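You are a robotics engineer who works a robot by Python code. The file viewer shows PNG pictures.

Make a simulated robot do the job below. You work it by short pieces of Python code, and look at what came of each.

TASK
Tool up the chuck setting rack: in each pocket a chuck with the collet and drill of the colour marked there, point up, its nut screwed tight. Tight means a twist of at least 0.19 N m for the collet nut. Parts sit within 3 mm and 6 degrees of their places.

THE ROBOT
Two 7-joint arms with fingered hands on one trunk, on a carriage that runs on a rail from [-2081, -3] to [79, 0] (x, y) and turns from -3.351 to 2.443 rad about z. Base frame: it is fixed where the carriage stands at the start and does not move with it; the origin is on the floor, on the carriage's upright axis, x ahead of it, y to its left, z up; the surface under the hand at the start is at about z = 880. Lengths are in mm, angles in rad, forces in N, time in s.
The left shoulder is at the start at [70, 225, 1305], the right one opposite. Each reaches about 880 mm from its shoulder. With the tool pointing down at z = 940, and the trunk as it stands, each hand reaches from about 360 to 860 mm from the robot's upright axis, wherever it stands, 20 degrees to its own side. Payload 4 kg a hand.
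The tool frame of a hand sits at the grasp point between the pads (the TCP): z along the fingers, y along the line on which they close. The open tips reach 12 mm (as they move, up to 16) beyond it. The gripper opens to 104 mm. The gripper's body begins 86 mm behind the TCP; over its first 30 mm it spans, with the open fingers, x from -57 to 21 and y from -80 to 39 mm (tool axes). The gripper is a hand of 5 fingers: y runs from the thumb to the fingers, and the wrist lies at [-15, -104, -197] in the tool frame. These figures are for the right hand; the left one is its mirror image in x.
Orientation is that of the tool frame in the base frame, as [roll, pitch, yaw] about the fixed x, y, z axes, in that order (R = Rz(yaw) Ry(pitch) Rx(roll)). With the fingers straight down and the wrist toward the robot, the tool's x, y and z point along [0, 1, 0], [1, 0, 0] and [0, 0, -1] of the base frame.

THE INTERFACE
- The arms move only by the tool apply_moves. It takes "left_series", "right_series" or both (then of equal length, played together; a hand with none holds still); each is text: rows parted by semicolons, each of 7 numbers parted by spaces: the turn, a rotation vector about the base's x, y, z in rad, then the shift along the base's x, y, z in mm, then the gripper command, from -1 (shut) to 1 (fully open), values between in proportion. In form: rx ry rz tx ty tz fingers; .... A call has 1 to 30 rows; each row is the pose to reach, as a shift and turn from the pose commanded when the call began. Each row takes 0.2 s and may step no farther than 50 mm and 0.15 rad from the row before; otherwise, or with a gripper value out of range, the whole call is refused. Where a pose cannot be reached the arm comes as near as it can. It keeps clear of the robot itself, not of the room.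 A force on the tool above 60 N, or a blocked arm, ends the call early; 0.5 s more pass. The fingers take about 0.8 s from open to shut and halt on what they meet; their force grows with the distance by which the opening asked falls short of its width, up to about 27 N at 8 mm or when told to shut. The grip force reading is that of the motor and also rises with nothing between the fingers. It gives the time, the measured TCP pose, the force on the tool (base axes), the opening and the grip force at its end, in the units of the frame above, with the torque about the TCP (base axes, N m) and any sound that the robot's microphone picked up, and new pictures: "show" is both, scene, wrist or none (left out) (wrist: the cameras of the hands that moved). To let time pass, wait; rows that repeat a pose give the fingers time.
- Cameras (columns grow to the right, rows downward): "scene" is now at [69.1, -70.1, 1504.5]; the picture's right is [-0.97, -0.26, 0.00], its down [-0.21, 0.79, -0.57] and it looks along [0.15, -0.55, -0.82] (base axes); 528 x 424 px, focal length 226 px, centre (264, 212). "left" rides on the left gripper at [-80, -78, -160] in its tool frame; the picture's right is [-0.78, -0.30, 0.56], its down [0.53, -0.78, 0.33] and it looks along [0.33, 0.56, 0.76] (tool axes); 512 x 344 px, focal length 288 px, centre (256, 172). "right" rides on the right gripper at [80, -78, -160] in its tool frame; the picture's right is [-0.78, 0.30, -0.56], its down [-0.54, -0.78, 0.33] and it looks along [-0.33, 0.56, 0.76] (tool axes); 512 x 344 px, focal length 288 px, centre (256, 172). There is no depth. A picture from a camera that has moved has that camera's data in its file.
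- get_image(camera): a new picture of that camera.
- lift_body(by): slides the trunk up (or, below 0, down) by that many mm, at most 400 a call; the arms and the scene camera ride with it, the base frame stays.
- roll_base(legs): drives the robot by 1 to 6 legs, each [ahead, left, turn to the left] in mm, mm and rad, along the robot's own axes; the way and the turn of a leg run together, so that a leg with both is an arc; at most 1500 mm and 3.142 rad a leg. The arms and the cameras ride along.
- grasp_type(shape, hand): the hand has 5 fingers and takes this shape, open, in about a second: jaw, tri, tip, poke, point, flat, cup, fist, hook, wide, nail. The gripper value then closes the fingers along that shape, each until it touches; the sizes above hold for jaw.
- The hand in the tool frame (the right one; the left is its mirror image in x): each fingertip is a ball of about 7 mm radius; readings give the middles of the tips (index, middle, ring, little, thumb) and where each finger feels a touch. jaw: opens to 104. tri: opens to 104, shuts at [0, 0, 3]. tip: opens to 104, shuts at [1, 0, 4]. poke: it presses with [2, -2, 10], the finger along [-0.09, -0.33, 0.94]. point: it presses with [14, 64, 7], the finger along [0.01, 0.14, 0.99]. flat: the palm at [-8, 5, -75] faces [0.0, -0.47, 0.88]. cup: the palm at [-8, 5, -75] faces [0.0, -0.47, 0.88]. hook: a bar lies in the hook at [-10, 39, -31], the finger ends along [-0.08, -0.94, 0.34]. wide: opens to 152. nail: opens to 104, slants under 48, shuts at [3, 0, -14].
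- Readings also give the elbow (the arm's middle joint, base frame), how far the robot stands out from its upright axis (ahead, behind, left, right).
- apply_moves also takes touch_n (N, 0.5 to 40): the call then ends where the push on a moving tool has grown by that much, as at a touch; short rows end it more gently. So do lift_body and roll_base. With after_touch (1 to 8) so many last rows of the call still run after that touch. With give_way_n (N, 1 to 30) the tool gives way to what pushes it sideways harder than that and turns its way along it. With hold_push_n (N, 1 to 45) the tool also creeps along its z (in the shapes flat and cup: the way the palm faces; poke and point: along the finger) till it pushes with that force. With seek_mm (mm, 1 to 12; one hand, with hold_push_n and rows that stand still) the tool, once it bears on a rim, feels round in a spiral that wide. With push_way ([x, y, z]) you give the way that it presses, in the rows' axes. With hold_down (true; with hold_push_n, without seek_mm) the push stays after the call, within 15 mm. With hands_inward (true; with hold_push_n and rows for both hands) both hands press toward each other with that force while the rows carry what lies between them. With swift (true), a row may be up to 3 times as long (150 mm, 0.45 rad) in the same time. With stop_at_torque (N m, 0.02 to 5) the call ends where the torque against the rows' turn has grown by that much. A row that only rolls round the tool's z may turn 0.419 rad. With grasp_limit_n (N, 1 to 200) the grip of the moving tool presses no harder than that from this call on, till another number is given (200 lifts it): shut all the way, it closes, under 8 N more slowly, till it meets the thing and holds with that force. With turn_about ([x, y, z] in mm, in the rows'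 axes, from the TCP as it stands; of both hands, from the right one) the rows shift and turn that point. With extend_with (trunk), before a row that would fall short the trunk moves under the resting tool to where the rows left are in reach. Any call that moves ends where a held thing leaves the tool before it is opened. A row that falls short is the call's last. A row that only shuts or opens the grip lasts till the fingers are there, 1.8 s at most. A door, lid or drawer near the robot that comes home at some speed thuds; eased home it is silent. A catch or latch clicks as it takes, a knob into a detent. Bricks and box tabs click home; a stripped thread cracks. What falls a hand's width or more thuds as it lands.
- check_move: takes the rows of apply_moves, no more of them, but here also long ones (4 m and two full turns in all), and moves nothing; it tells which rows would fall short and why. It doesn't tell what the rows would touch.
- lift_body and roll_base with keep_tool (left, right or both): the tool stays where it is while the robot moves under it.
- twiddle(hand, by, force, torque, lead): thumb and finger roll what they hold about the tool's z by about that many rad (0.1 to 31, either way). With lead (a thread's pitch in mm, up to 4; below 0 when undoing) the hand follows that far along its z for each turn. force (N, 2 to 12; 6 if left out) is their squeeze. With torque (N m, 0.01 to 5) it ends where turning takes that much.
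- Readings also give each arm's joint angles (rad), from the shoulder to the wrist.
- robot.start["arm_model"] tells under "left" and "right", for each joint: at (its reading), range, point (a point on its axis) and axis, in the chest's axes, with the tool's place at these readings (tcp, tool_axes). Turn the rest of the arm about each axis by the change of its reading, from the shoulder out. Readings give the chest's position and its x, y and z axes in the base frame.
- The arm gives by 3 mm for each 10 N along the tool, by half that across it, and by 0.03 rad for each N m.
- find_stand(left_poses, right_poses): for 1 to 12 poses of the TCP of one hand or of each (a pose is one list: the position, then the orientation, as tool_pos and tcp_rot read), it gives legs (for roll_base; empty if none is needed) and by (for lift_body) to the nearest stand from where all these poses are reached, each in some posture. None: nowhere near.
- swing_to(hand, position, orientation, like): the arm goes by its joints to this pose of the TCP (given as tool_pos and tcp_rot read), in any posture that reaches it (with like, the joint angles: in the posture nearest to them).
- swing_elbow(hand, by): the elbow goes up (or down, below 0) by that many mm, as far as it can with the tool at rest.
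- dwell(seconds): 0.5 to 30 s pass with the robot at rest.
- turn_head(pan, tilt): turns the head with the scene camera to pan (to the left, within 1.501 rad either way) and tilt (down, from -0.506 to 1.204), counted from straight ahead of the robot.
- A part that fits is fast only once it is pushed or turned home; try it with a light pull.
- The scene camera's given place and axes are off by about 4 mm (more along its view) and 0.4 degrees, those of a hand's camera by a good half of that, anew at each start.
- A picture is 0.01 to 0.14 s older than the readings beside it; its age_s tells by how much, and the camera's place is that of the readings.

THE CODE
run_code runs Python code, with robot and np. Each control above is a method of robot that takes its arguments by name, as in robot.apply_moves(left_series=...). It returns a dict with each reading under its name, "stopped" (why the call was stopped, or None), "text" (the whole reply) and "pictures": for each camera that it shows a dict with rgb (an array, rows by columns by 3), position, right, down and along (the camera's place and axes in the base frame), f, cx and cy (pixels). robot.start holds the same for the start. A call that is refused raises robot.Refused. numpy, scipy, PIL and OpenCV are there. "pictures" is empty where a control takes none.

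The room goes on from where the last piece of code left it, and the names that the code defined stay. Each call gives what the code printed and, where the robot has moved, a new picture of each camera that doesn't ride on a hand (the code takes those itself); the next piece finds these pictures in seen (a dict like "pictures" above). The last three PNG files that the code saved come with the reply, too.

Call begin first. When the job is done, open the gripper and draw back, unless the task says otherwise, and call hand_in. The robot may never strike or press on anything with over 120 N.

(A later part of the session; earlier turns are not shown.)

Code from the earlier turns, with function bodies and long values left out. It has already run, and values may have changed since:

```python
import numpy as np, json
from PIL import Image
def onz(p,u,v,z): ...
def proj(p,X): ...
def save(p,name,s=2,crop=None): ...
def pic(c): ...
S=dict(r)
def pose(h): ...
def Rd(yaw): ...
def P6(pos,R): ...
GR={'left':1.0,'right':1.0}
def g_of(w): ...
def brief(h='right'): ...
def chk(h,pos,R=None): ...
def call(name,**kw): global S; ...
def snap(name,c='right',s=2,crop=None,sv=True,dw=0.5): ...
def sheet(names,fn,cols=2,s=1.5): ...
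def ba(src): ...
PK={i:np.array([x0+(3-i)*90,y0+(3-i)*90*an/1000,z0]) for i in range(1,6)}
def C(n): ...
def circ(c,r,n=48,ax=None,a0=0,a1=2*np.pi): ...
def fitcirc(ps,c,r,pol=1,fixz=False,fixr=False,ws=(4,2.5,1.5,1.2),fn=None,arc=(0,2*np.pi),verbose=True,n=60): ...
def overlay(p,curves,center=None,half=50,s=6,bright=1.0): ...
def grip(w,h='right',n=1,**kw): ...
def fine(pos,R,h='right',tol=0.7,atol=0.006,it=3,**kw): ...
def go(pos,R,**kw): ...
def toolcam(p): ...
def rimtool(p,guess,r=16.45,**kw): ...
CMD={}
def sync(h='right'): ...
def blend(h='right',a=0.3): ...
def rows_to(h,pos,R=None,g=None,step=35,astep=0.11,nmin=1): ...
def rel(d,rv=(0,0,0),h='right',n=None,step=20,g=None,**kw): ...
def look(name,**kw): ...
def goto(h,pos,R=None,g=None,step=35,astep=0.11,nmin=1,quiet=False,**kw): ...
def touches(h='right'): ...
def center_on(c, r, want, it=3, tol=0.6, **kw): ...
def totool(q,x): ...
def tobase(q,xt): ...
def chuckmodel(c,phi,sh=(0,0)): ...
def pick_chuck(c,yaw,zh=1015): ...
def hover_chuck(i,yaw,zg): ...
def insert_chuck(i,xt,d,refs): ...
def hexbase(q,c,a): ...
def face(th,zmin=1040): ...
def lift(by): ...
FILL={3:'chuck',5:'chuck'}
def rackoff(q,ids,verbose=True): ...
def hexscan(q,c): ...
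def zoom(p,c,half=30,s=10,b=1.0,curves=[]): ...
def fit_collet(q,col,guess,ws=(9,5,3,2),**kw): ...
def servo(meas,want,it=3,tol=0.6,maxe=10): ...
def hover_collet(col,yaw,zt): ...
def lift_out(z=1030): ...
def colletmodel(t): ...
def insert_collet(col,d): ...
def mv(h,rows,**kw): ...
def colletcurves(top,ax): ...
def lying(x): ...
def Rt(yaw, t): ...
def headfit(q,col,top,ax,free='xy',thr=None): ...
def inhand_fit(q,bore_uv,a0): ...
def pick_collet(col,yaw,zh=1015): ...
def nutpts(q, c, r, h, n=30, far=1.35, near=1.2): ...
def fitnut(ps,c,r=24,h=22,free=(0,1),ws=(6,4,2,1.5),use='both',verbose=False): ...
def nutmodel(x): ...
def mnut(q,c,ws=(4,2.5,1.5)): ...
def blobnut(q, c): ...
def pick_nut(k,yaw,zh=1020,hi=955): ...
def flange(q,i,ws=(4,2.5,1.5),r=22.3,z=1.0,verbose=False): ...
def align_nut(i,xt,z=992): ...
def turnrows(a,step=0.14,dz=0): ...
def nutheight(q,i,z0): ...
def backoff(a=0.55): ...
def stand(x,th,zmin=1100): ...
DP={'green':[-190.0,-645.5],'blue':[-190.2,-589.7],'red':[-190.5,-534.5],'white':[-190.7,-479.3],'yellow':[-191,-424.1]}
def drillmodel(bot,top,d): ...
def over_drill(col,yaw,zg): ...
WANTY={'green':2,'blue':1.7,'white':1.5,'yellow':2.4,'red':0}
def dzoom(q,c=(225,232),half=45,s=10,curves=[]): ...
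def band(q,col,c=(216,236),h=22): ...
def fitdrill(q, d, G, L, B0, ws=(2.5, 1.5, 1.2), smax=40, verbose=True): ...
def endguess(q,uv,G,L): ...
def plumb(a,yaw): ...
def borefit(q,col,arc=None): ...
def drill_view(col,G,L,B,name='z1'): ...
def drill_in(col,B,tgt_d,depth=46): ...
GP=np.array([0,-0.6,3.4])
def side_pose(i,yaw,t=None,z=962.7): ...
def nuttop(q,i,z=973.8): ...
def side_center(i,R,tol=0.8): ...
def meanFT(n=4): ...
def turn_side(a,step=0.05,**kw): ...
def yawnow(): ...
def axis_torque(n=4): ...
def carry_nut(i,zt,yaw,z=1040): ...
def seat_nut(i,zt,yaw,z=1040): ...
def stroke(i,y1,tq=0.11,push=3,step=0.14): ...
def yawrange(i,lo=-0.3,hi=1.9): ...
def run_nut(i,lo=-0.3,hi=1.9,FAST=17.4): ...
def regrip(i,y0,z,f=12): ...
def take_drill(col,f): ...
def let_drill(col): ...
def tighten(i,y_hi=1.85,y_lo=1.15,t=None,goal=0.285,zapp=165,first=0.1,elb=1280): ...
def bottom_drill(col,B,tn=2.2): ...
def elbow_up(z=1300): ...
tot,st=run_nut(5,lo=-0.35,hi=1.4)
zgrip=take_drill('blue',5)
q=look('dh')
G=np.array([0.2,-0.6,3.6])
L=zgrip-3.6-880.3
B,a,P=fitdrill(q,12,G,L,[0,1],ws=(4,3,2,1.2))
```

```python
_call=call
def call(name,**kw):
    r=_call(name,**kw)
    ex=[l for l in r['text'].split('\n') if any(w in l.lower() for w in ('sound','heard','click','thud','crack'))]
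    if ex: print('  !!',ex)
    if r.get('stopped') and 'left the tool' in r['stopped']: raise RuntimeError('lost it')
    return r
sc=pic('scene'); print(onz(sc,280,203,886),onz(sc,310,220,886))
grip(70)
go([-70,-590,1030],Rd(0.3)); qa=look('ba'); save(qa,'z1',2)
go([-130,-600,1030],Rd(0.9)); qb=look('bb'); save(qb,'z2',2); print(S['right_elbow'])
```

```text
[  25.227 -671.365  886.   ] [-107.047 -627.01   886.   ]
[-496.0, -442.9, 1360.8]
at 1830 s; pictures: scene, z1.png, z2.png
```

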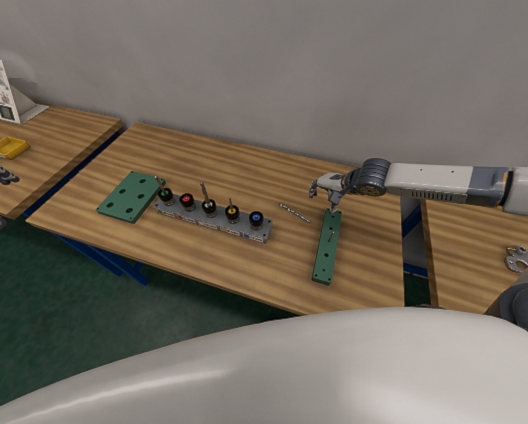

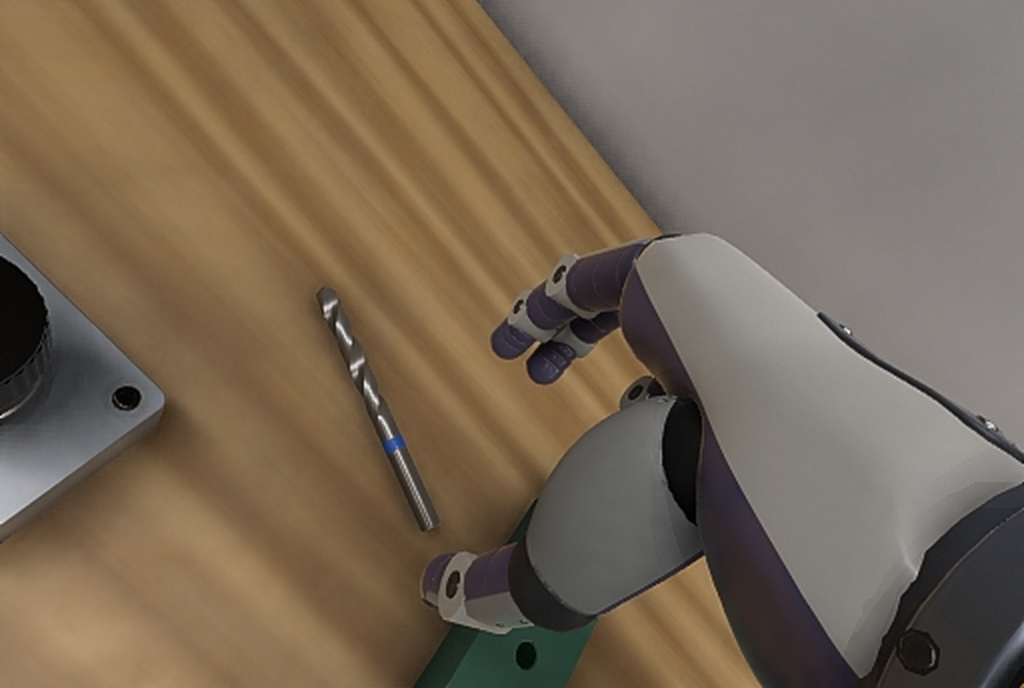

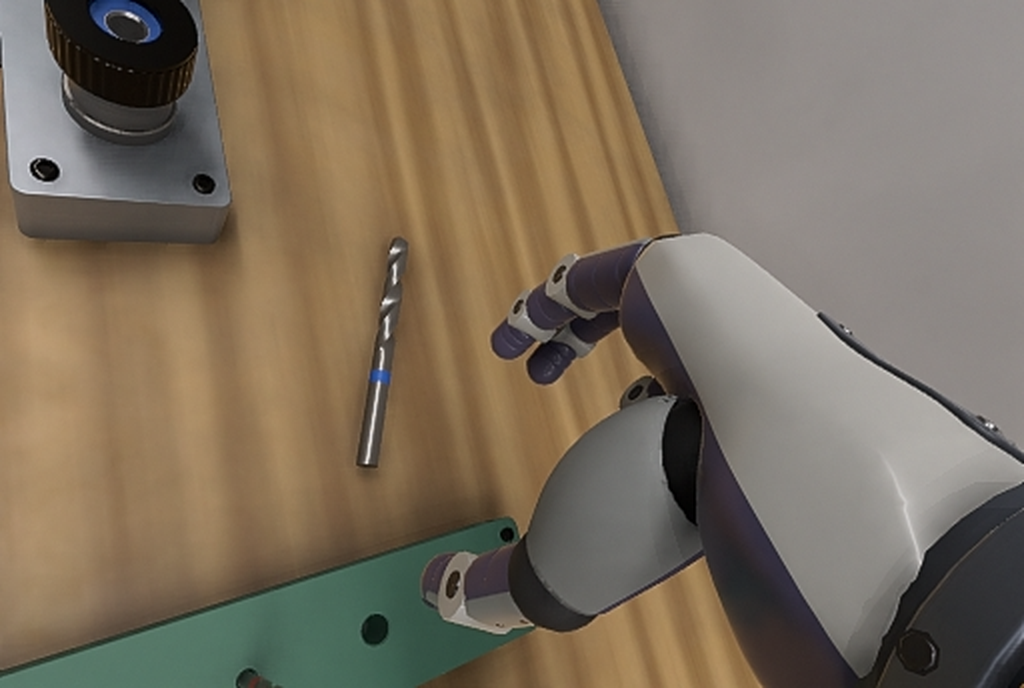

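```python
E=[]
for q,pt,sh in ((qa,(325,289),(429,527)),(qb,(398,238),(367,463.5))):
    a_=onz(q,pt[0]/2,pt[1]/2,886.3); b_=onz(q,sh[0]/2,sh[1]/2,886.3); print(a_,b_,np.linalg.norm(a_-b_)); E.append((a_,b_))
PT,SH=np.mean(E,0); ad=(PT-SH)/np.linalg.norm(PT-SH); yawd=np.arctan2(ad[1],ad[0]); print(yawd)
gp=SH+ad*93
print('pick',chk('right',gp+[0,0,7],Rd(yawd))[:250])
print(robot.find_stand(right_poses=[P6(gp+[0,0,7],Rd(yawd)),P6([0,-620,1000],Rt(yawd,1.55)),P6([69,-515,1075],Rt(yawd,1.55)),P6([69,-515,1025],Rt(yawd,1.55))])['text'])
print(S['chest position'],S['robot x, y, heading'],S['left_tool_pos'])
```

```text
[  24.749 -664.667  886.3  ] [-113.621 -610.877  886.3  ] 148.45699238229432
[  24.718 -660.481  886.3  ] [-113.649 -610.674  886.3  ] 147.05881371563981
-0.3582041148766191
pick every row is in reach
right fingertips at the last pose, as now bent (base frame): [[-33.0, -686.0, 889.0], [-50.0, -679.0, 889.0], [-48.0, -628.0, 948.0], [-59.0, -623.0, 955.0], [-12.0, -603.0, 890.0]]
legs: []
by: -100.0
[-133.8, 0.6, 1416.0] [-134.1, 5.1, -1.053] [465.5, -213.7, 1278.3]
at 1830 s; pictures: scene
```

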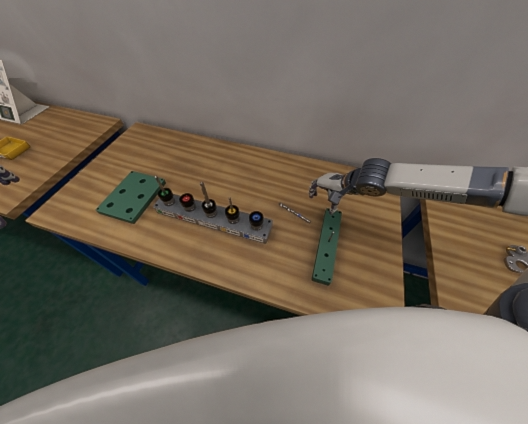

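```python
def side_center(i,R,tol=0.9):
    for k in range(4):
        q=look('t'); n=nuttop(q,i); g=tobase(q,GP); e=n-[0,0,11.1]-g; print('  e',e,S.get('right_touch'))
        if np.linalg.norm(e[:2])<tol and abs(e[2])<1.5 or k==3 or S.get('right_touch'): break
        assert np.linalg.norm(e)<6
        rel(e*[0.7,0.7,0.6])
    return n
def tighten(i,y_hi=1.85,y_lo=1.15,t=None,goal=0.285,zapp=165,first=0.1,elb=1300,op=66,z=962.7):
    pos,R=side_pose(i,y_hi,t,z)
    go(pos+[0,0,zapp],R,g=g_of(op)); elbow_up(elb)
    for ps in (side_pose(i,y_hi,t,z),side_pose(i,y_lo,t,z)):
        c=chk('right',*ps); assert 'short' not in c,c
    r=go(pos,R,step=7,touch_n=2.5); assert not r['stopped'],r['stopped']
    done=False; curve=[]; tq=0
    for rep in range(4):
        side_center(i,R)
        z0=axis_torque(5)[0]
        grip(56); grip(0,grasp_limit_n=18); grip(0,n=3); call('dwell',seconds=1.5)
        y0=yawnow(); st=first if tq<0.07 else 0.03; tq=0
        while yawnow()>y_lo+0.04 and abs(S['right_joint angles'][5])>0.33:
            r=turn_side(-min(st,0.1 if tq<0.07 else 0.05 if tq<0.25 else 0.03),stop_at_torque=0.2)
            tq,F=axis_torque(4); curve.append((round(y0-yawnow(),2),round(tq,3)))
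            if tq>goal:
                tq=axis_torque(6)[0]
                if tq>goal-0.005: done=True; break
        print('zero',round(z0,3),[(float(a),float(b)) for a,b in curve],'final',round(tq,3),F,S.get('right_touch'),S['right_joint angles'])
        q=look('t'); save(q,f't{i}',1.5)
        grip(56); grip(op); call('dwell',seconds=0.5); sync()
        r=goto('right',pos,R,astep=0.06,quiet=True,touch_n=3); assert not r['stopped']
        if done: break
    r=go(pos+[0,0,zapp],R,step=12,touch_n=3); assert not r['stopped']
    if done: FILL[i]='done'
    return done
go([-130,-600,1140],None); go([-50,-600,1140],Rd(0.9))
stand(70,-0.9,1130)
print(tighten(1,y_hi=1.5,y_lo=1.0,first=0.025,zapp=170,elb=1300))
print(tighten(3,y_hi=1.72,y_lo=1.4,first=0.025,zapp=170,elb=1320))
```

```text
base [69.2, -0.9, -0.899] [242.5, -582.1, 1139.8] [-167.1, -518.7, 1390.0] [67.6, -2.1, 1417.1]
elbow [21.3, -510.9, 1324.6] [1.258, 0.44, -1.368, 1.025, 2.07, -1.025, -0.311]
  e [ 0.871  0.754 -1.459] None
  e [-0.724 -0.08   0.569] None
zero -0.0 [(0.02, 0.077), (0.04, 0.183), (0.06, 0.274), (0.09, 0.306)] final 0.313 [ 0.3    2.8   -0.175] [[6.4, 22.2, 3.6], [-8.0, 22.7, 3.7], None, None, [-1.5, -24.4, 3.7]] [1.007, 0.257, -1.323, 0.634, 2.114, -0.899, -0.651]
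True
elbow [-120.9, -517.3, 1329.6] [1.161, 0.864, -1.325, 1.398, 2.173, -1.21, -0.541]
  e [0.874 0.776 0.283] None
  e [0.966 0.931 0.186] None
  e [ 0.035 -1.246 -0.193] None
  e [-0.249 -0.33  -0.194] None
zero -0.002 [(0.03, -0.017), (0.05, 0.087), (0.07, 0.127), (0.1, 0.167), (0.12, 0.191), (0.14, 0.215), (0.17, 0.274), (0.19, 0.294)] final 0.303 [-0.2  4.4 -0.1] [[7.4, 21.0, 3.0], [-7.6, 23.5, 4.9], None, None, [0.2, -25.3, 3.6]] [0.883, 0.759, -1.346, 1.185, 2.173, -0.927, -0.728]
True
at 1935 s; pictures: scene, t1.png, t3.png
```

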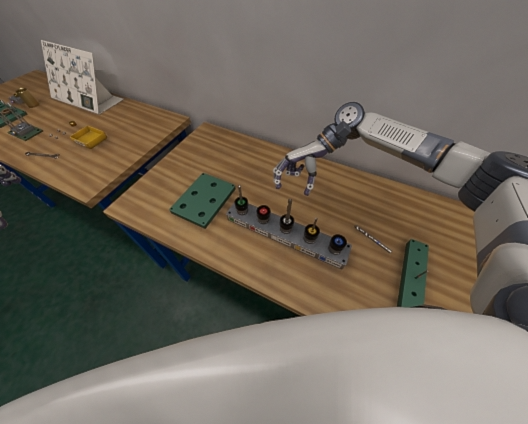

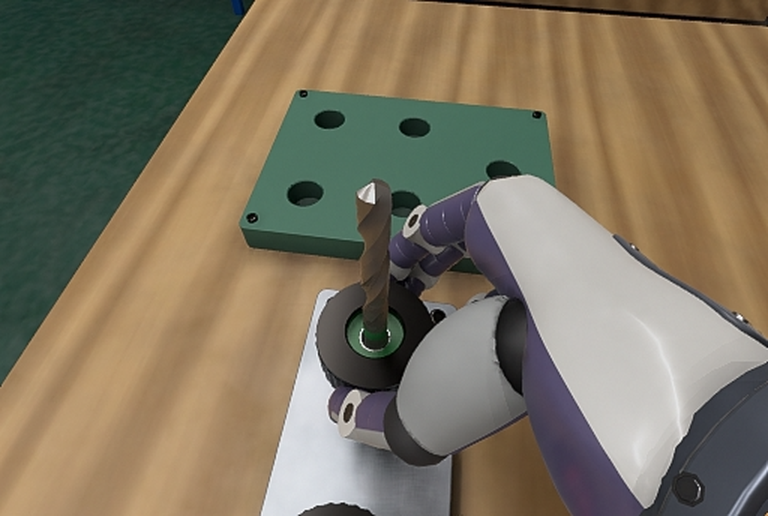

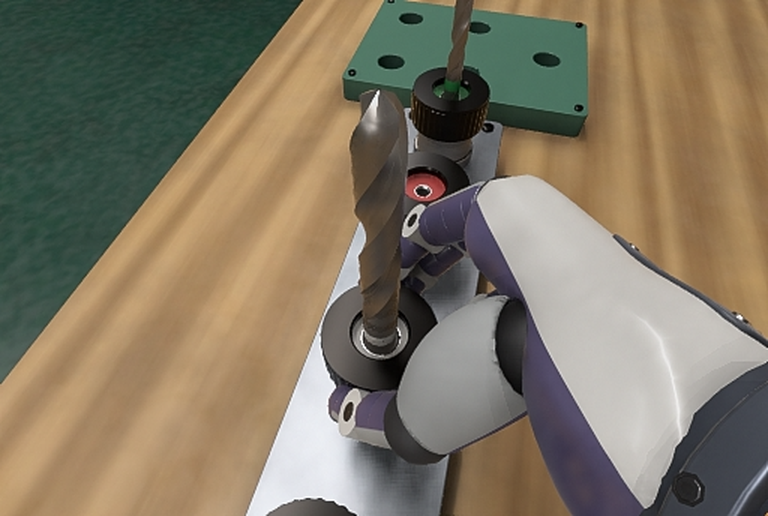

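```python
print(brief())
```

```text
t=1934.8 pos=[249.0, -517.3, 1136.1] rot=[-3.137, -0.612, 1.705] F=[-0.2, 0.7, -0.4] T=[-0.02, -0.01, 0.02] w=66.5 gf=0.0 stop=None {}
None
at 1935 s; pictures: none, as the robot has not moved
```

```python
go([150,-540,1150],Rd(0.9))
stand(-20,-1.2)
call('grasp_type',shape='tip',hand='right'); GR['right']=1; call('dwell',seconds=0.5); sync()
for p,y in [((-190.5,-534.5,950),0.3),((-190.5,-534.5,950),0.0),((-190.5,-534.5,1085),0.3),((339,-514,1050),0.1),((339,-514,990),0.1),((339,-514,990),0.4),((339,-514,1125),0.1)]:
    print(p,y,chk('right',p,Rd(y)))
print(S['right_tool_pos'],S['right_tcp_rot'],S['right_joint angles'],S['right_elbow'])
snap('r0',s=2)
```

```text
base [-22.0, -0.8, -1.201] [-104.5, -541.3, 1150.3] [-473.0, -354.7, 1389.1] [-21.3, -0.2, 1419.4]
(-190.5, -534.5, 950) 0.3 every row is in reach
right fingertips at the last pose, as now bent (base frame): [[-173.0, -588.0, 947.0], [-200.0, -532.0, 997.0], [-216.0, -534.0, 1005.0], [-227.0, -536.0, 1012.0], [-207.0, -477.0, 949.0]]
(-190.5, -534.5, 950) 0.0 every row is in reach
right fingertips at the last pose, as now bent (base frame): [[-190.0, -591.0, 947.0], [-199.0, -529.0, 997.0], [-215.0, -526.0, 1005.0], [-226.0, -525.0, 1012.0], [-190.0, -474.0, 949.0]]
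(-190.5, -534.5, 1085) 0.3 every row is in reach
right fingertips at the last pose, as now bent (base frame): [[-173.0, -588.0, 1082.0], [-200.0, -532.0, 1132.0], [-216.0, -534.0, 1140.0], [-227.0, -536.0, 1147.0], [-207.0, -477.0, 1084.0]]
(339, -514, 1050) 0.1 every row is in reach
right fingertips at the last pose, as now bent (base frame): [[345.0, -570.0, 1047.0], [330.0, -509.0, 1097.0], [314.0, -508.0, 1105.0], [303.0, -508.0, 1112.0], [334.0, -454.0, 1049.0]]
(339, -514, 990) 0.1 every row is in reach
right fingertips at the last pose, as now bent (base frame): [[345.0, -570.0, 987.0], [330.0, -509.0, 1037.0], [314.0, -508.0, 1045.0], [303.0, -508.0, 1052.0], [334.0, -454.0, 989.0]]
(339, -514, 990) 0.4 every row is in reach
right fingertips at the last pose, as now bent (base frame): [[362.0, -566.0, 987.0], [330.0, -512.0, 1037.0], [314.0, -516.0, 1045.0], [303.0, -519.0, 1052.0], [317.0, -458.0, 989.0]]
(339, -514, 1125) 0.1 every row is in reach
right fingertips at the last pose, as now bent (base frame): [[345.0, -570.0, 1122.0], [330.0, -509.0, 1172.0], [314.0, -508.0, 1180.0], [303.0, -508.0, 1187.0], [334.0, -454.0, 1124.0]]
[-104.7, -542.4, 1150.6] [3.136, 0.002, 0.589] [1.22, 1.328, -1.438, 2.239, 0.892, -0.988, 0.867] [-473.0, -354.7, 1389.1]
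at 1943 s; pictures: scene, r0.png
```

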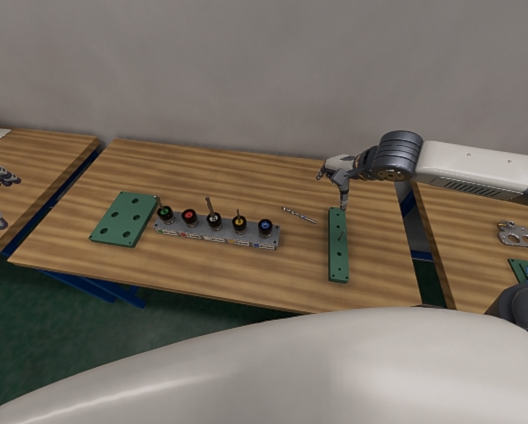

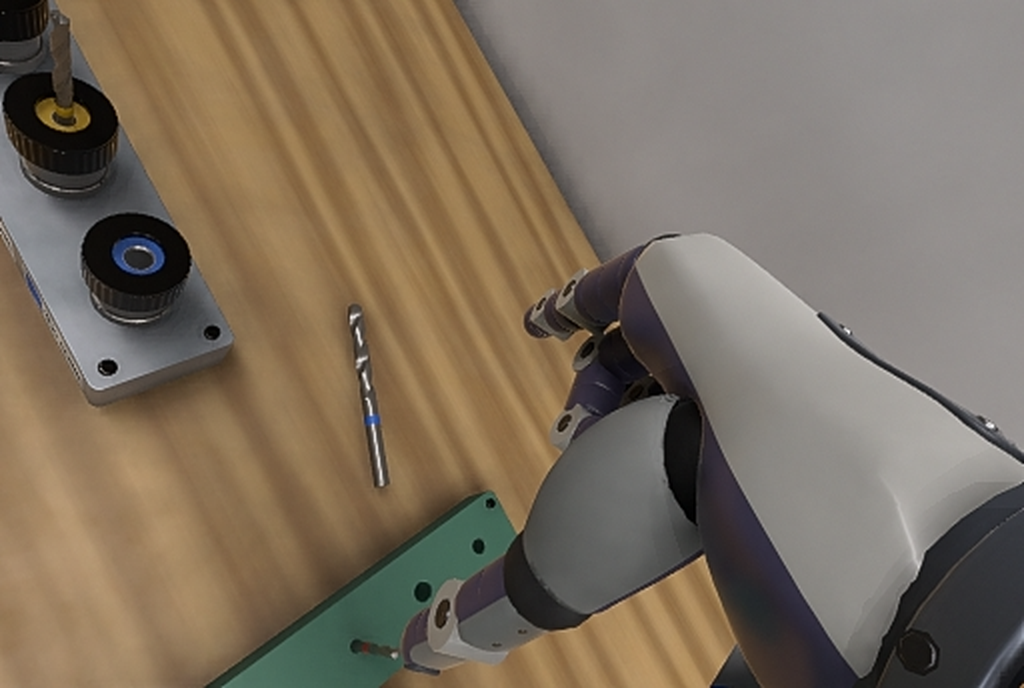

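```python
q=over_drill('red',0.2,952)
```

```text
t=1955.2 pos=[-191.0, -534.4, 952.3] rot=[-3.138, -0.004, 0.195] F=[0.8, -0.2, 0.0] T=[-0.02, 0.0, 0.0] w=35.0 gf=0.2 stop=None {}
[[-0.2, 25.2, 3.8], [-8.7, -4.1, -47.3], [-25.1, -6.9, -55.3], [-36.3, -8.6, -62.1], [0.1, -25.7, 2.7]] [-470.1, -341.0, 1335.2]
at 1955 s; pictures: scene, z1.png
```

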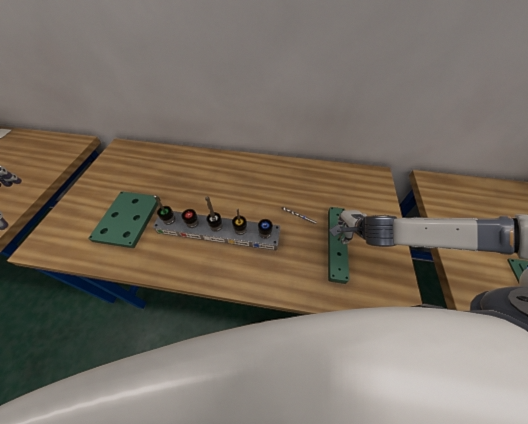

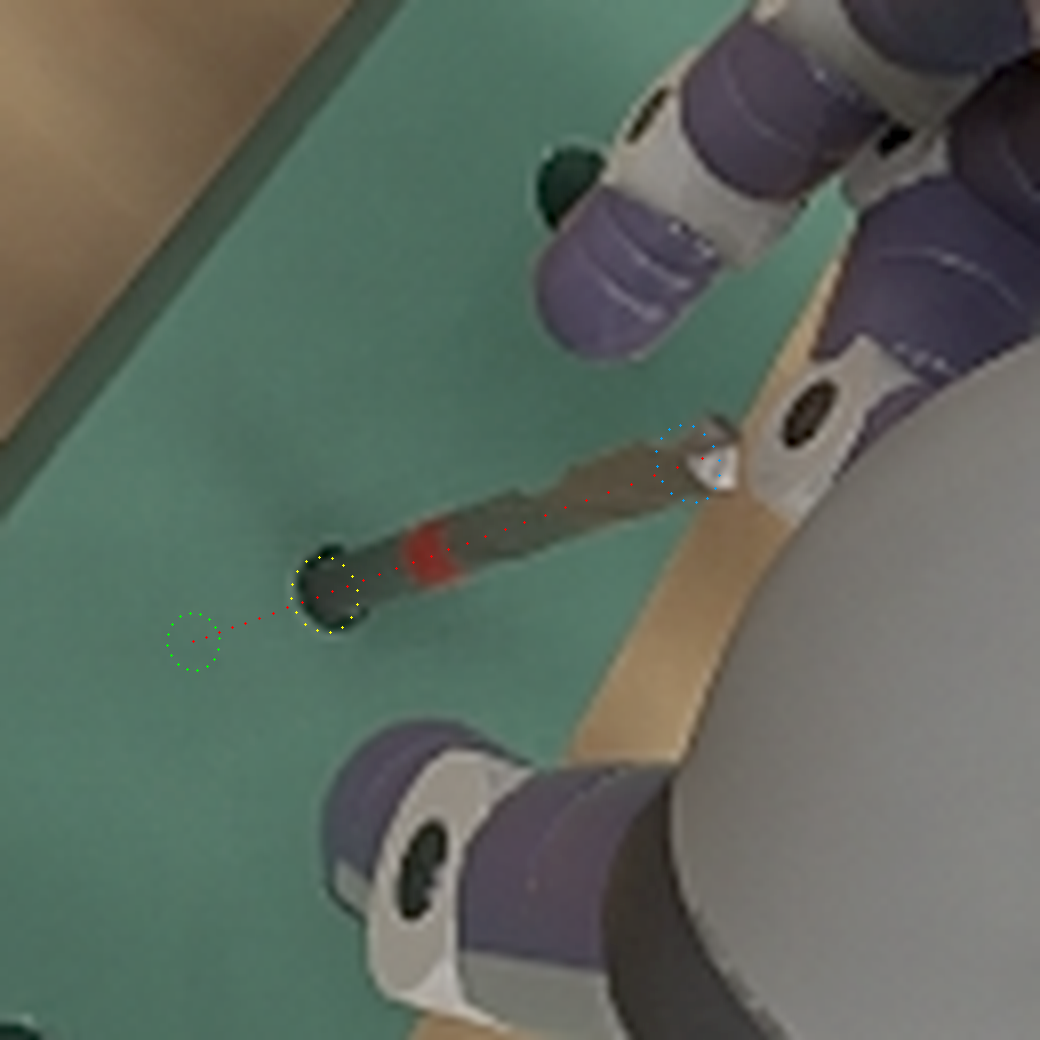

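```python
q=look('t')
print(totool(q,np.r_[DP['red'],948.4]))
h=fitcirc([q],np.r_[DP['red'],910.5],3.7,pol=-1,fixr=True,fixz=True,ws=(2.5,1.5),verbose=True)
print(h, totool(q,np.r_[h[:2],948.4]))
Image.fromarray(overlay(q,drillmodel(np.r_[h[:2],880.3],np.r_[h[:2],880.3+93],6)+[circ(np.r_[h[:2],910.5],3.7,16)],np.r_[h[:2],945],45,11,1.3)).save('z1.png')
```

```text
[ 0.693 -0.005  3.633]
  circ [-190.64  -533.408  910.5      3.7  ] n 21 mad 0.48
[-190.64  -533.408  910.5      3.7  ] [ 0.767 -1.103  3.637]
at 1956 s; pictures: scene, z1.png
```

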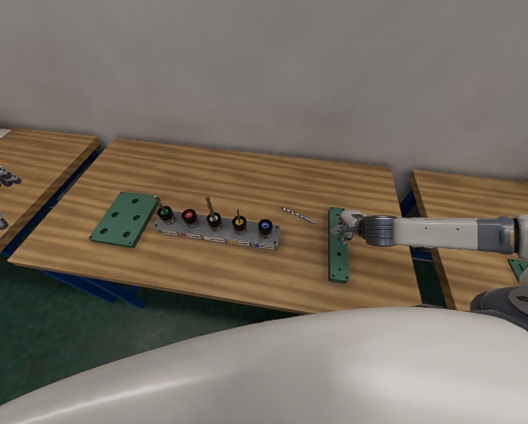

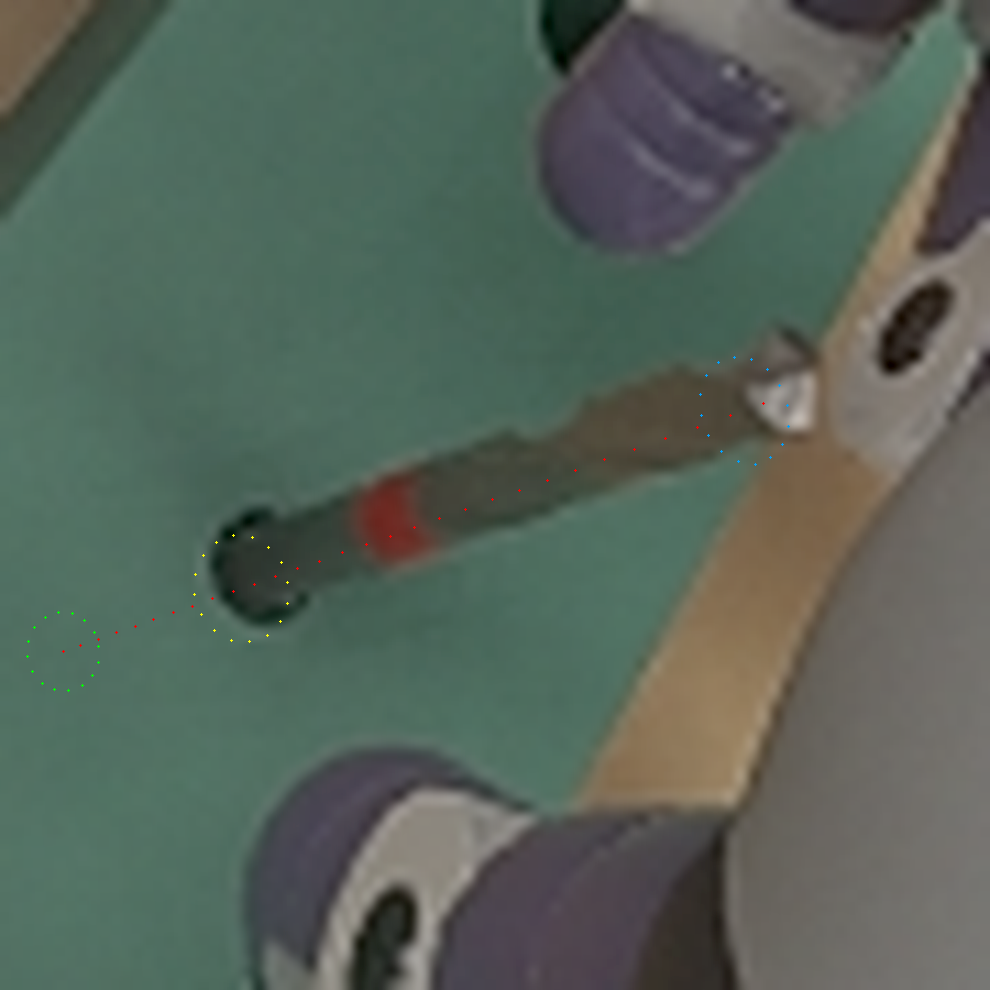

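```python
u0=proj(q,np.r_[h[:2],910.5][None])[0]+np.array([20,-21])/11
u1=proj(q,np.r_[h[:2],973.3][None])[0]+np.array([39,-25])/11
ph=onz(q,*u0,910.5); print(ph,totool(q,ph))
for z in (972.5,973.3,975): 
    pt=onz(q,*u1,z); print(pt,totool(q,pt))
print(pose('right')[0],CMD['right'][0],tobase(q,[0,0,0]))
```

```text
[-191.029 -535.586  910.5  ] [-0.165  1.107 41.526]
[-192.344 -536.909  972.5  ] [ -1.5     1.907 -20.483]
[-191.978 -536.372  973.3  ] [ -1.035   1.448 -21.279]
[-191.201 -535.231  975.   ] [ -0.045   0.472 -22.972]
[-191.  -534.3  952.4] [-190.706 -534.659  952.183] [-191.189 -534.656  952.03 ]
at 1956 s; pictures: none, as the robot has not moved
```

```python
R=CMD['right'][1]; rel(R.apply([-0.2,1.2,0]))
q=look('t'); DP['red']=np.array([-191.2,-535.6]); print(totool(q,np.r_[DP['red'],948.4]))
zg=take_drill('red',4.5); print(zg, S.get('right_touch'))
```

```text
[-1.084 -0.457  4.182]
t=1961.1 pos=[-190.0, -535.2, 952.3] rot=[-3.138, -0.004, 0.195] F=[0.3, -0.3, -0.9] T=[-0.02, 0.0, 0.0] w=0.1 gf=3.2 stop=None {'right_touch': [[-1.0, 4.5, 3.8], None, None, None, [-1.6, -2.2, 2.8]]}
[[0.8, 8.3, 3.8], [-8.0, -2.1, -54.4], [-25.1, -5.8, -60.9], [-36.5, -7.4, -67.0], [-0.3, -8.0, 2.9]]
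t=1967.1 pos=[-189.8, -535.7, 990.9] rot=[-3.138, -0.004, 0.195] F=[-0.2, -0.4, 0.7] T=[0.03, 0.01, -0.03] w=0.1 gf=3.3 stop=None {'right_touch': [[-0.3, 3.2, 3.9], None, None, None, [0.1, -2.8, 3.8]]}
[[0.8, 8.3, 3.8], [-8.0, -2.1, -54.4], [-25.1, -5.8, -60.9], [-36.5, -7.4, -67.0], [1.9, -8.3, 3.1]]
952.4809902461975 [[-0.3, 3.2, 3.9], None, None, None, [0.1, -2.8, 3.8]]
at 1967 s; pictures: scene, z1.png
```

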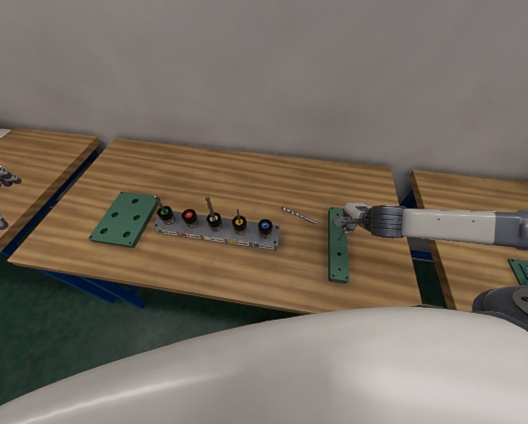

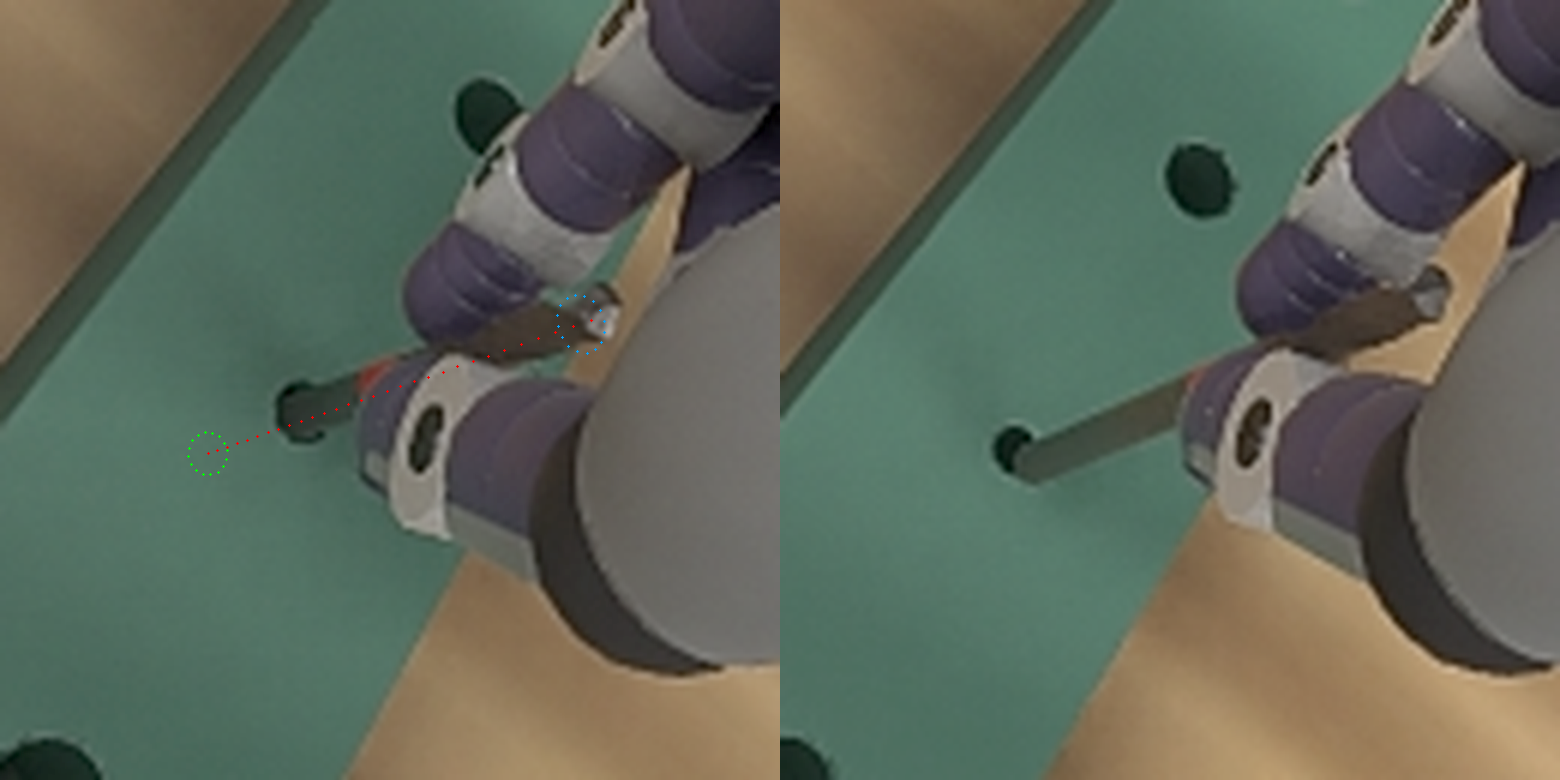

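```python
for k in range(3):
    call('dwell',seconds=2); print(S['t'],S['right_fingertips'][0],S['right_fingertips'][4],S.get('right_touch'),S['right_grasp_force'])
q=look('t'); G=[-0.8,0.1,3.6]; L=zg-3.6-880.3
B0=endguess(q,(228-65+(1025-780)/6,232-65+465/6),G,L); print(L,B0)
B,a,P=fitdrill(q,6,G,L,B0,ws=(4,3,2,1.2),smax=30)
Bb=tobase(q,B); ab=tobase(q,B+a)-Bb; print(Bb,ab)
Image.fromarray(overlay(q,drillmodel(Bb,Bb+ab*93,6),Bb+ab*55,55,9,1.3)).save('z1.png')
```

```text
1969.1 [0.8, 8.3, 3.8] [0.5, -8.5, 4.4] [[0.3, 2.9, 4.2], None, None, None, [-0.1, -3.8, 3.8]] 2.9
1971.1 [1.6, 8.2, 4.8] [0.0, -7.0, 3.9] [[-0.4, 4.0, 4.2], None, None, None, [-1.3, -1.9, 3.9]] 3.0
1973.1 [1.6, 8.2, 4.8] [0.0, -7.0, 3.9] [[0.0, 3.1, 4.1], None, None, None, [-1.3, -2.4, 4.0]] 3.0
68.58099024619753 [ 0.042 -3.565 72.078]
  drill end [ 2.603 -3.012 71.914] axis [-0.088  0.006 -0.996] goff -3.76 n 47 mad 0.35
[-188.138 -532.125  919.029] [-0.088 -0.028  0.996]
at 1974 s; pictures: scene, z1.png
```

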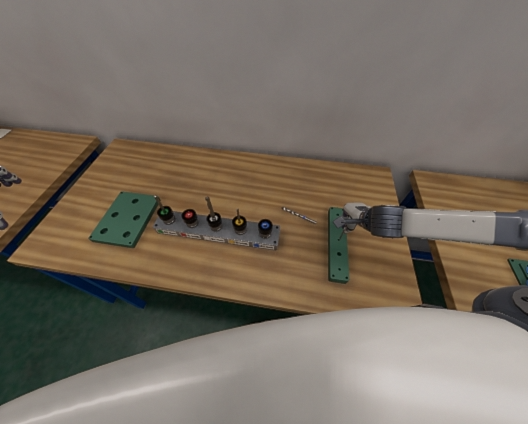

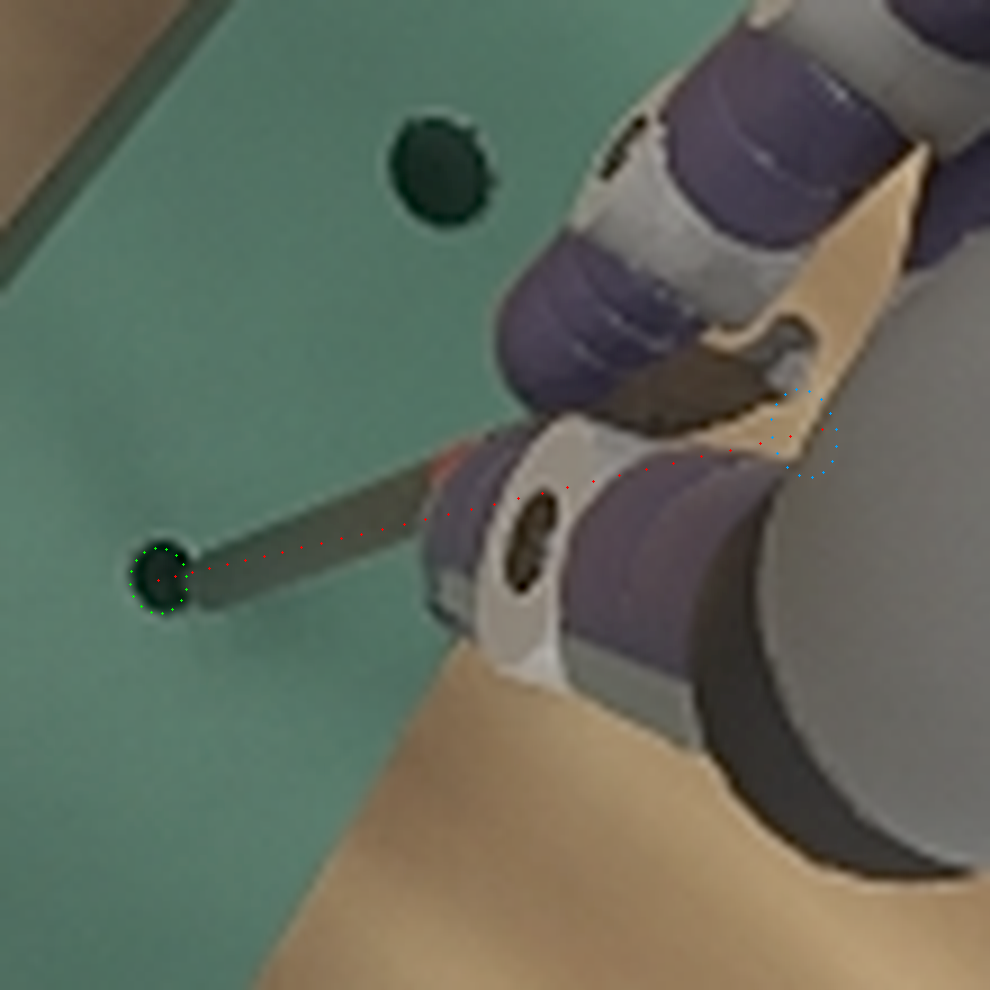

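```python
q1=look('t1'); call('dwell',seconds=5); q2=look('t2')
sheet([dzoom(C('dg2'),(238,230),50,6),dzoom(q1,(238,230),50,6),dzoom(q2,(238,230),50,6)],'z1',3,1)
print(S['right_fingertips'],S.get('right_touch'))
```

```text
[[1.6, 8.2, 4.8], [-8.0, -2.1, -54.4], [-25.1, -5.8, -60.9], [-36.5, -7.4, -67.0], [0.0, -7.0, 3.9]] [[-0.3, 3.5, 4.5], None, None, None, [-1.1, -1.7, 4.3]]
at 1980 s; pictures: scene, z1.png
```

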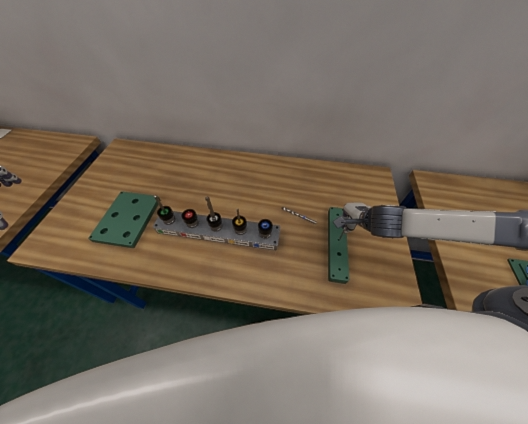

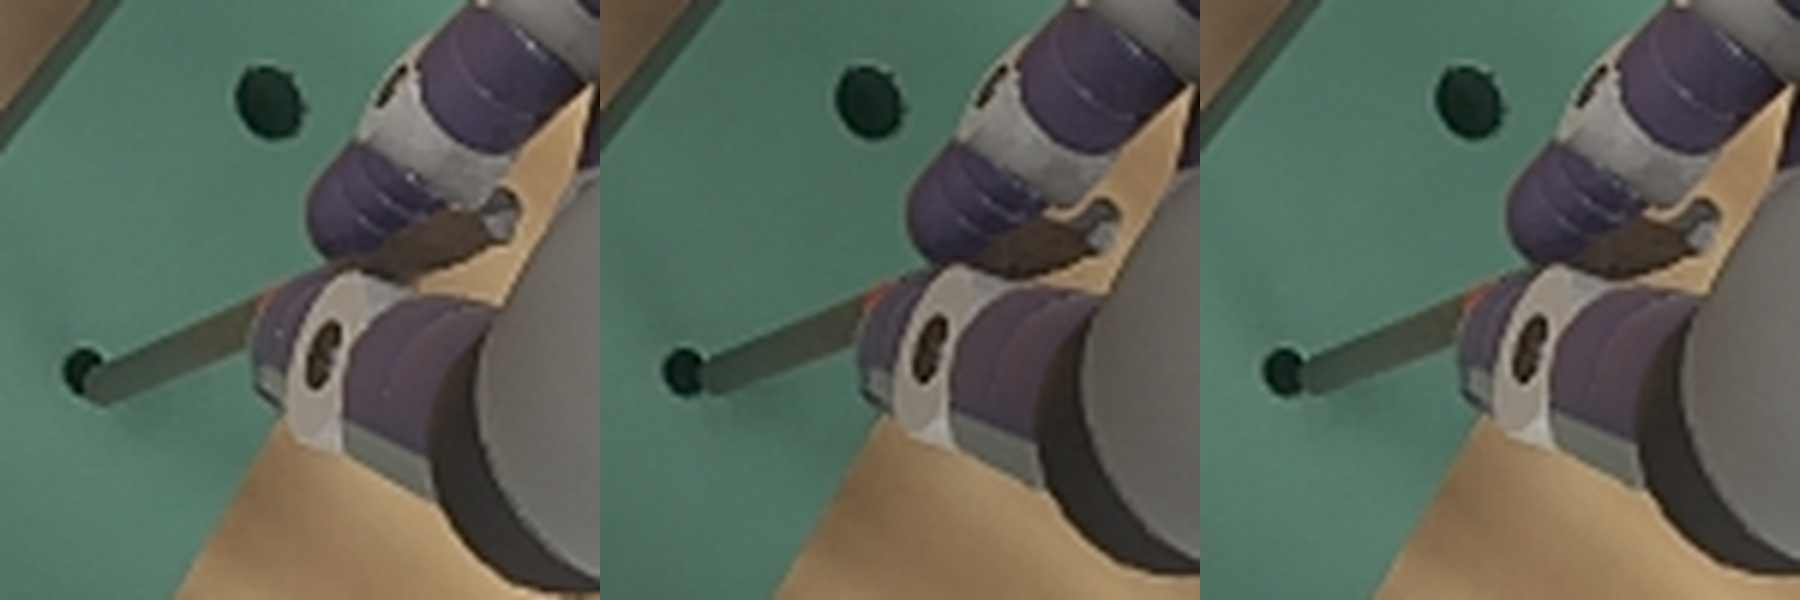

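```python
go([-190,-536,1020],Rd(0.2),step=6)
q=look('t'); B0=endguess(q,(238-50+(1322-1200)/6,230-50+376/6),G,L)
B,a,P=fitdrill(q,6,G,L,B0,ws=(3,2,1.2),smax=30)
Bb=tobase(q,B); ab=tobase(q,B+a)-Bb
a1=overlay(q,drillmodel(Bb,Bb+ab*93,6),Bb+ab*55,55,7,1.3)
go([-150,-640,1040],Rd(0.15),step=9); go([100,-645,1055],Rd(0.1),step=10)
q=look('t'); print(S.get('right_touch'),S['right_elbow'])
B,a,P=fitdrill(q,6,G,L,B,ws=(3,2,1.2),smax=30)
Bb=tobase(q,B); ab=tobase(q,B+a)-Bb
sheet([a1,overlay(q,drillmodel(Bb,Bb+ab*93,6),Bb+ab*55,55,7,1.3)],'z1',2,1)
```

```text
drill end [-2.552 -0.464 72.158] axis [ 0.025  0.008 -1.   ] goff -0.06 n 55 mad 0.32
None [-232.7, -462.5, 1295.0]
  drill end [-4.661 -0.33  72.082] axis [ 0.054  0.004 -0.999] goff -0.26 n 14 mad 0.35
at 1991 s; pictures: scene, z1.png
```

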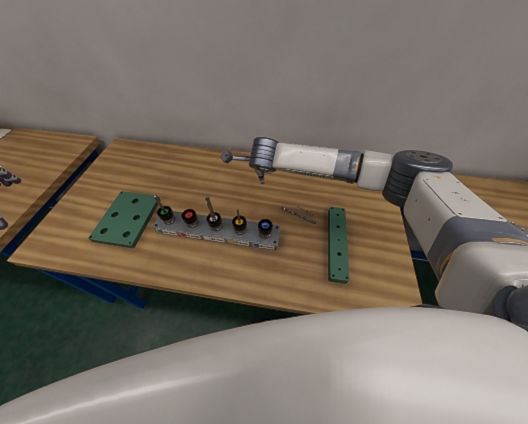

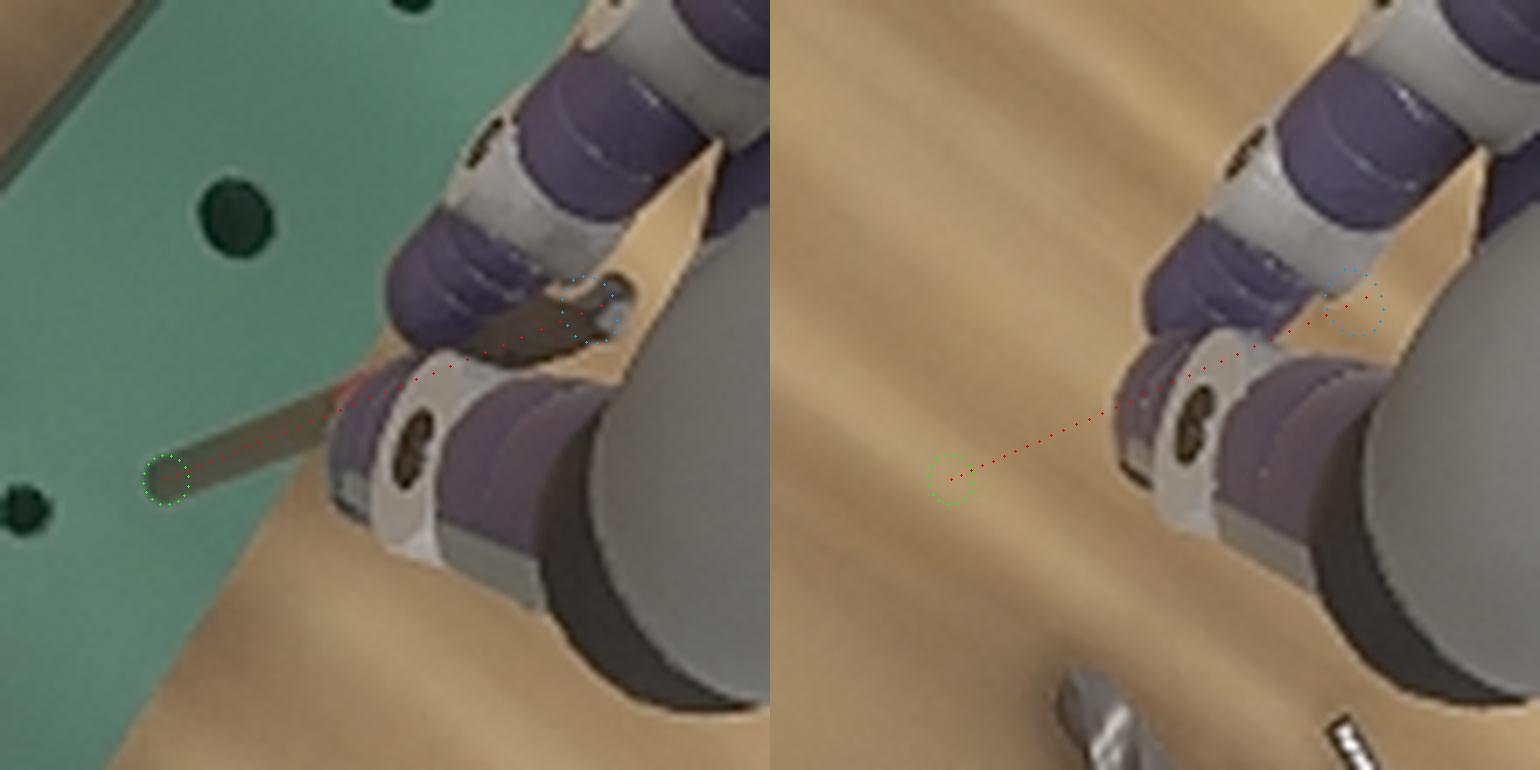

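```python
print(S['text'])
grip(40)
go([-30,-650,1050],Rd(0.1))
q=look('f1'); save(q,'f1',2)
sc=pic('scene'); save(sc,'sc',6,(250,180,360,260))
```

```text
t: 1991.3
left_tool_pos: [541.5, -300.2, 1278.3]
left_tcp_rot: [3.14, -0.005, 0.595]
left_ft_force: [-0.6, -0.8, -0.5]
left_mean force: [-0.42, -0.49, -0.1]
left_torque: [-0.03, 0.02, 0.0]
left_grip_width: 103.8
left_grasp_force: 0.1
left_shape: jaw
left_fingertips: [[-6.0, 57.8, 2.3], [11.2, 58.5, 4.2], [27.4, 60.1, 0.2], [43.1, 57.4, -19.0], [-0.6, -58.7, 1.2]]
left_joint angles: [1.641, 1.534, -1.454, 2.108, -1.95, 1.285, -2.3]
left_elbow: [539.3, 107.8, 1424.7]
right_tool_pos: [100.3, -643.2, 1053.6]
right_tcp_rot: [3.138, 0.004, 0.1]
right_ft_force: [-0.5, -0.8, -0.2]
right_mean force: [0.31, 0.32, 0.1]
right_torque: [0.01, 0.0, -0.02]
right_grip_width: 0.1
right_grasp_force: 4.3
right_shape: tip
right_fingertips: [[1.6, 4.6, 4.3], [-7.8, -3.2, -56.2], [-25.4, -6.2, -62.8], [-35.5, -7.2, -67.8], [0.5, -5.9, 3.5]]
right_joint angles: [1.164, 0.478, -1.477, 1.491, 0.571, -1.302, 1.412]
right_elbow: [-232.7, -462.5, 1295.0]
trunk travel left (down, up): [-914.0, 26.0]
robot x, y, heading: [-22.0, -0.8, -1.201]
stands out: [687.0, 934.0, 631.0, 2174.0]
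chest position: [-21.3, 0.4, 1419.1]
chest axes: [[0.3595, -0.9331, 0.0], [0.9331, 0.3595, -0.0001], [0.0001, 0.0, 1.0]]
head pan, tilt: [-0.202, 0.948]
at 1994 s; pictures: scene, f1.png, sc.png
```

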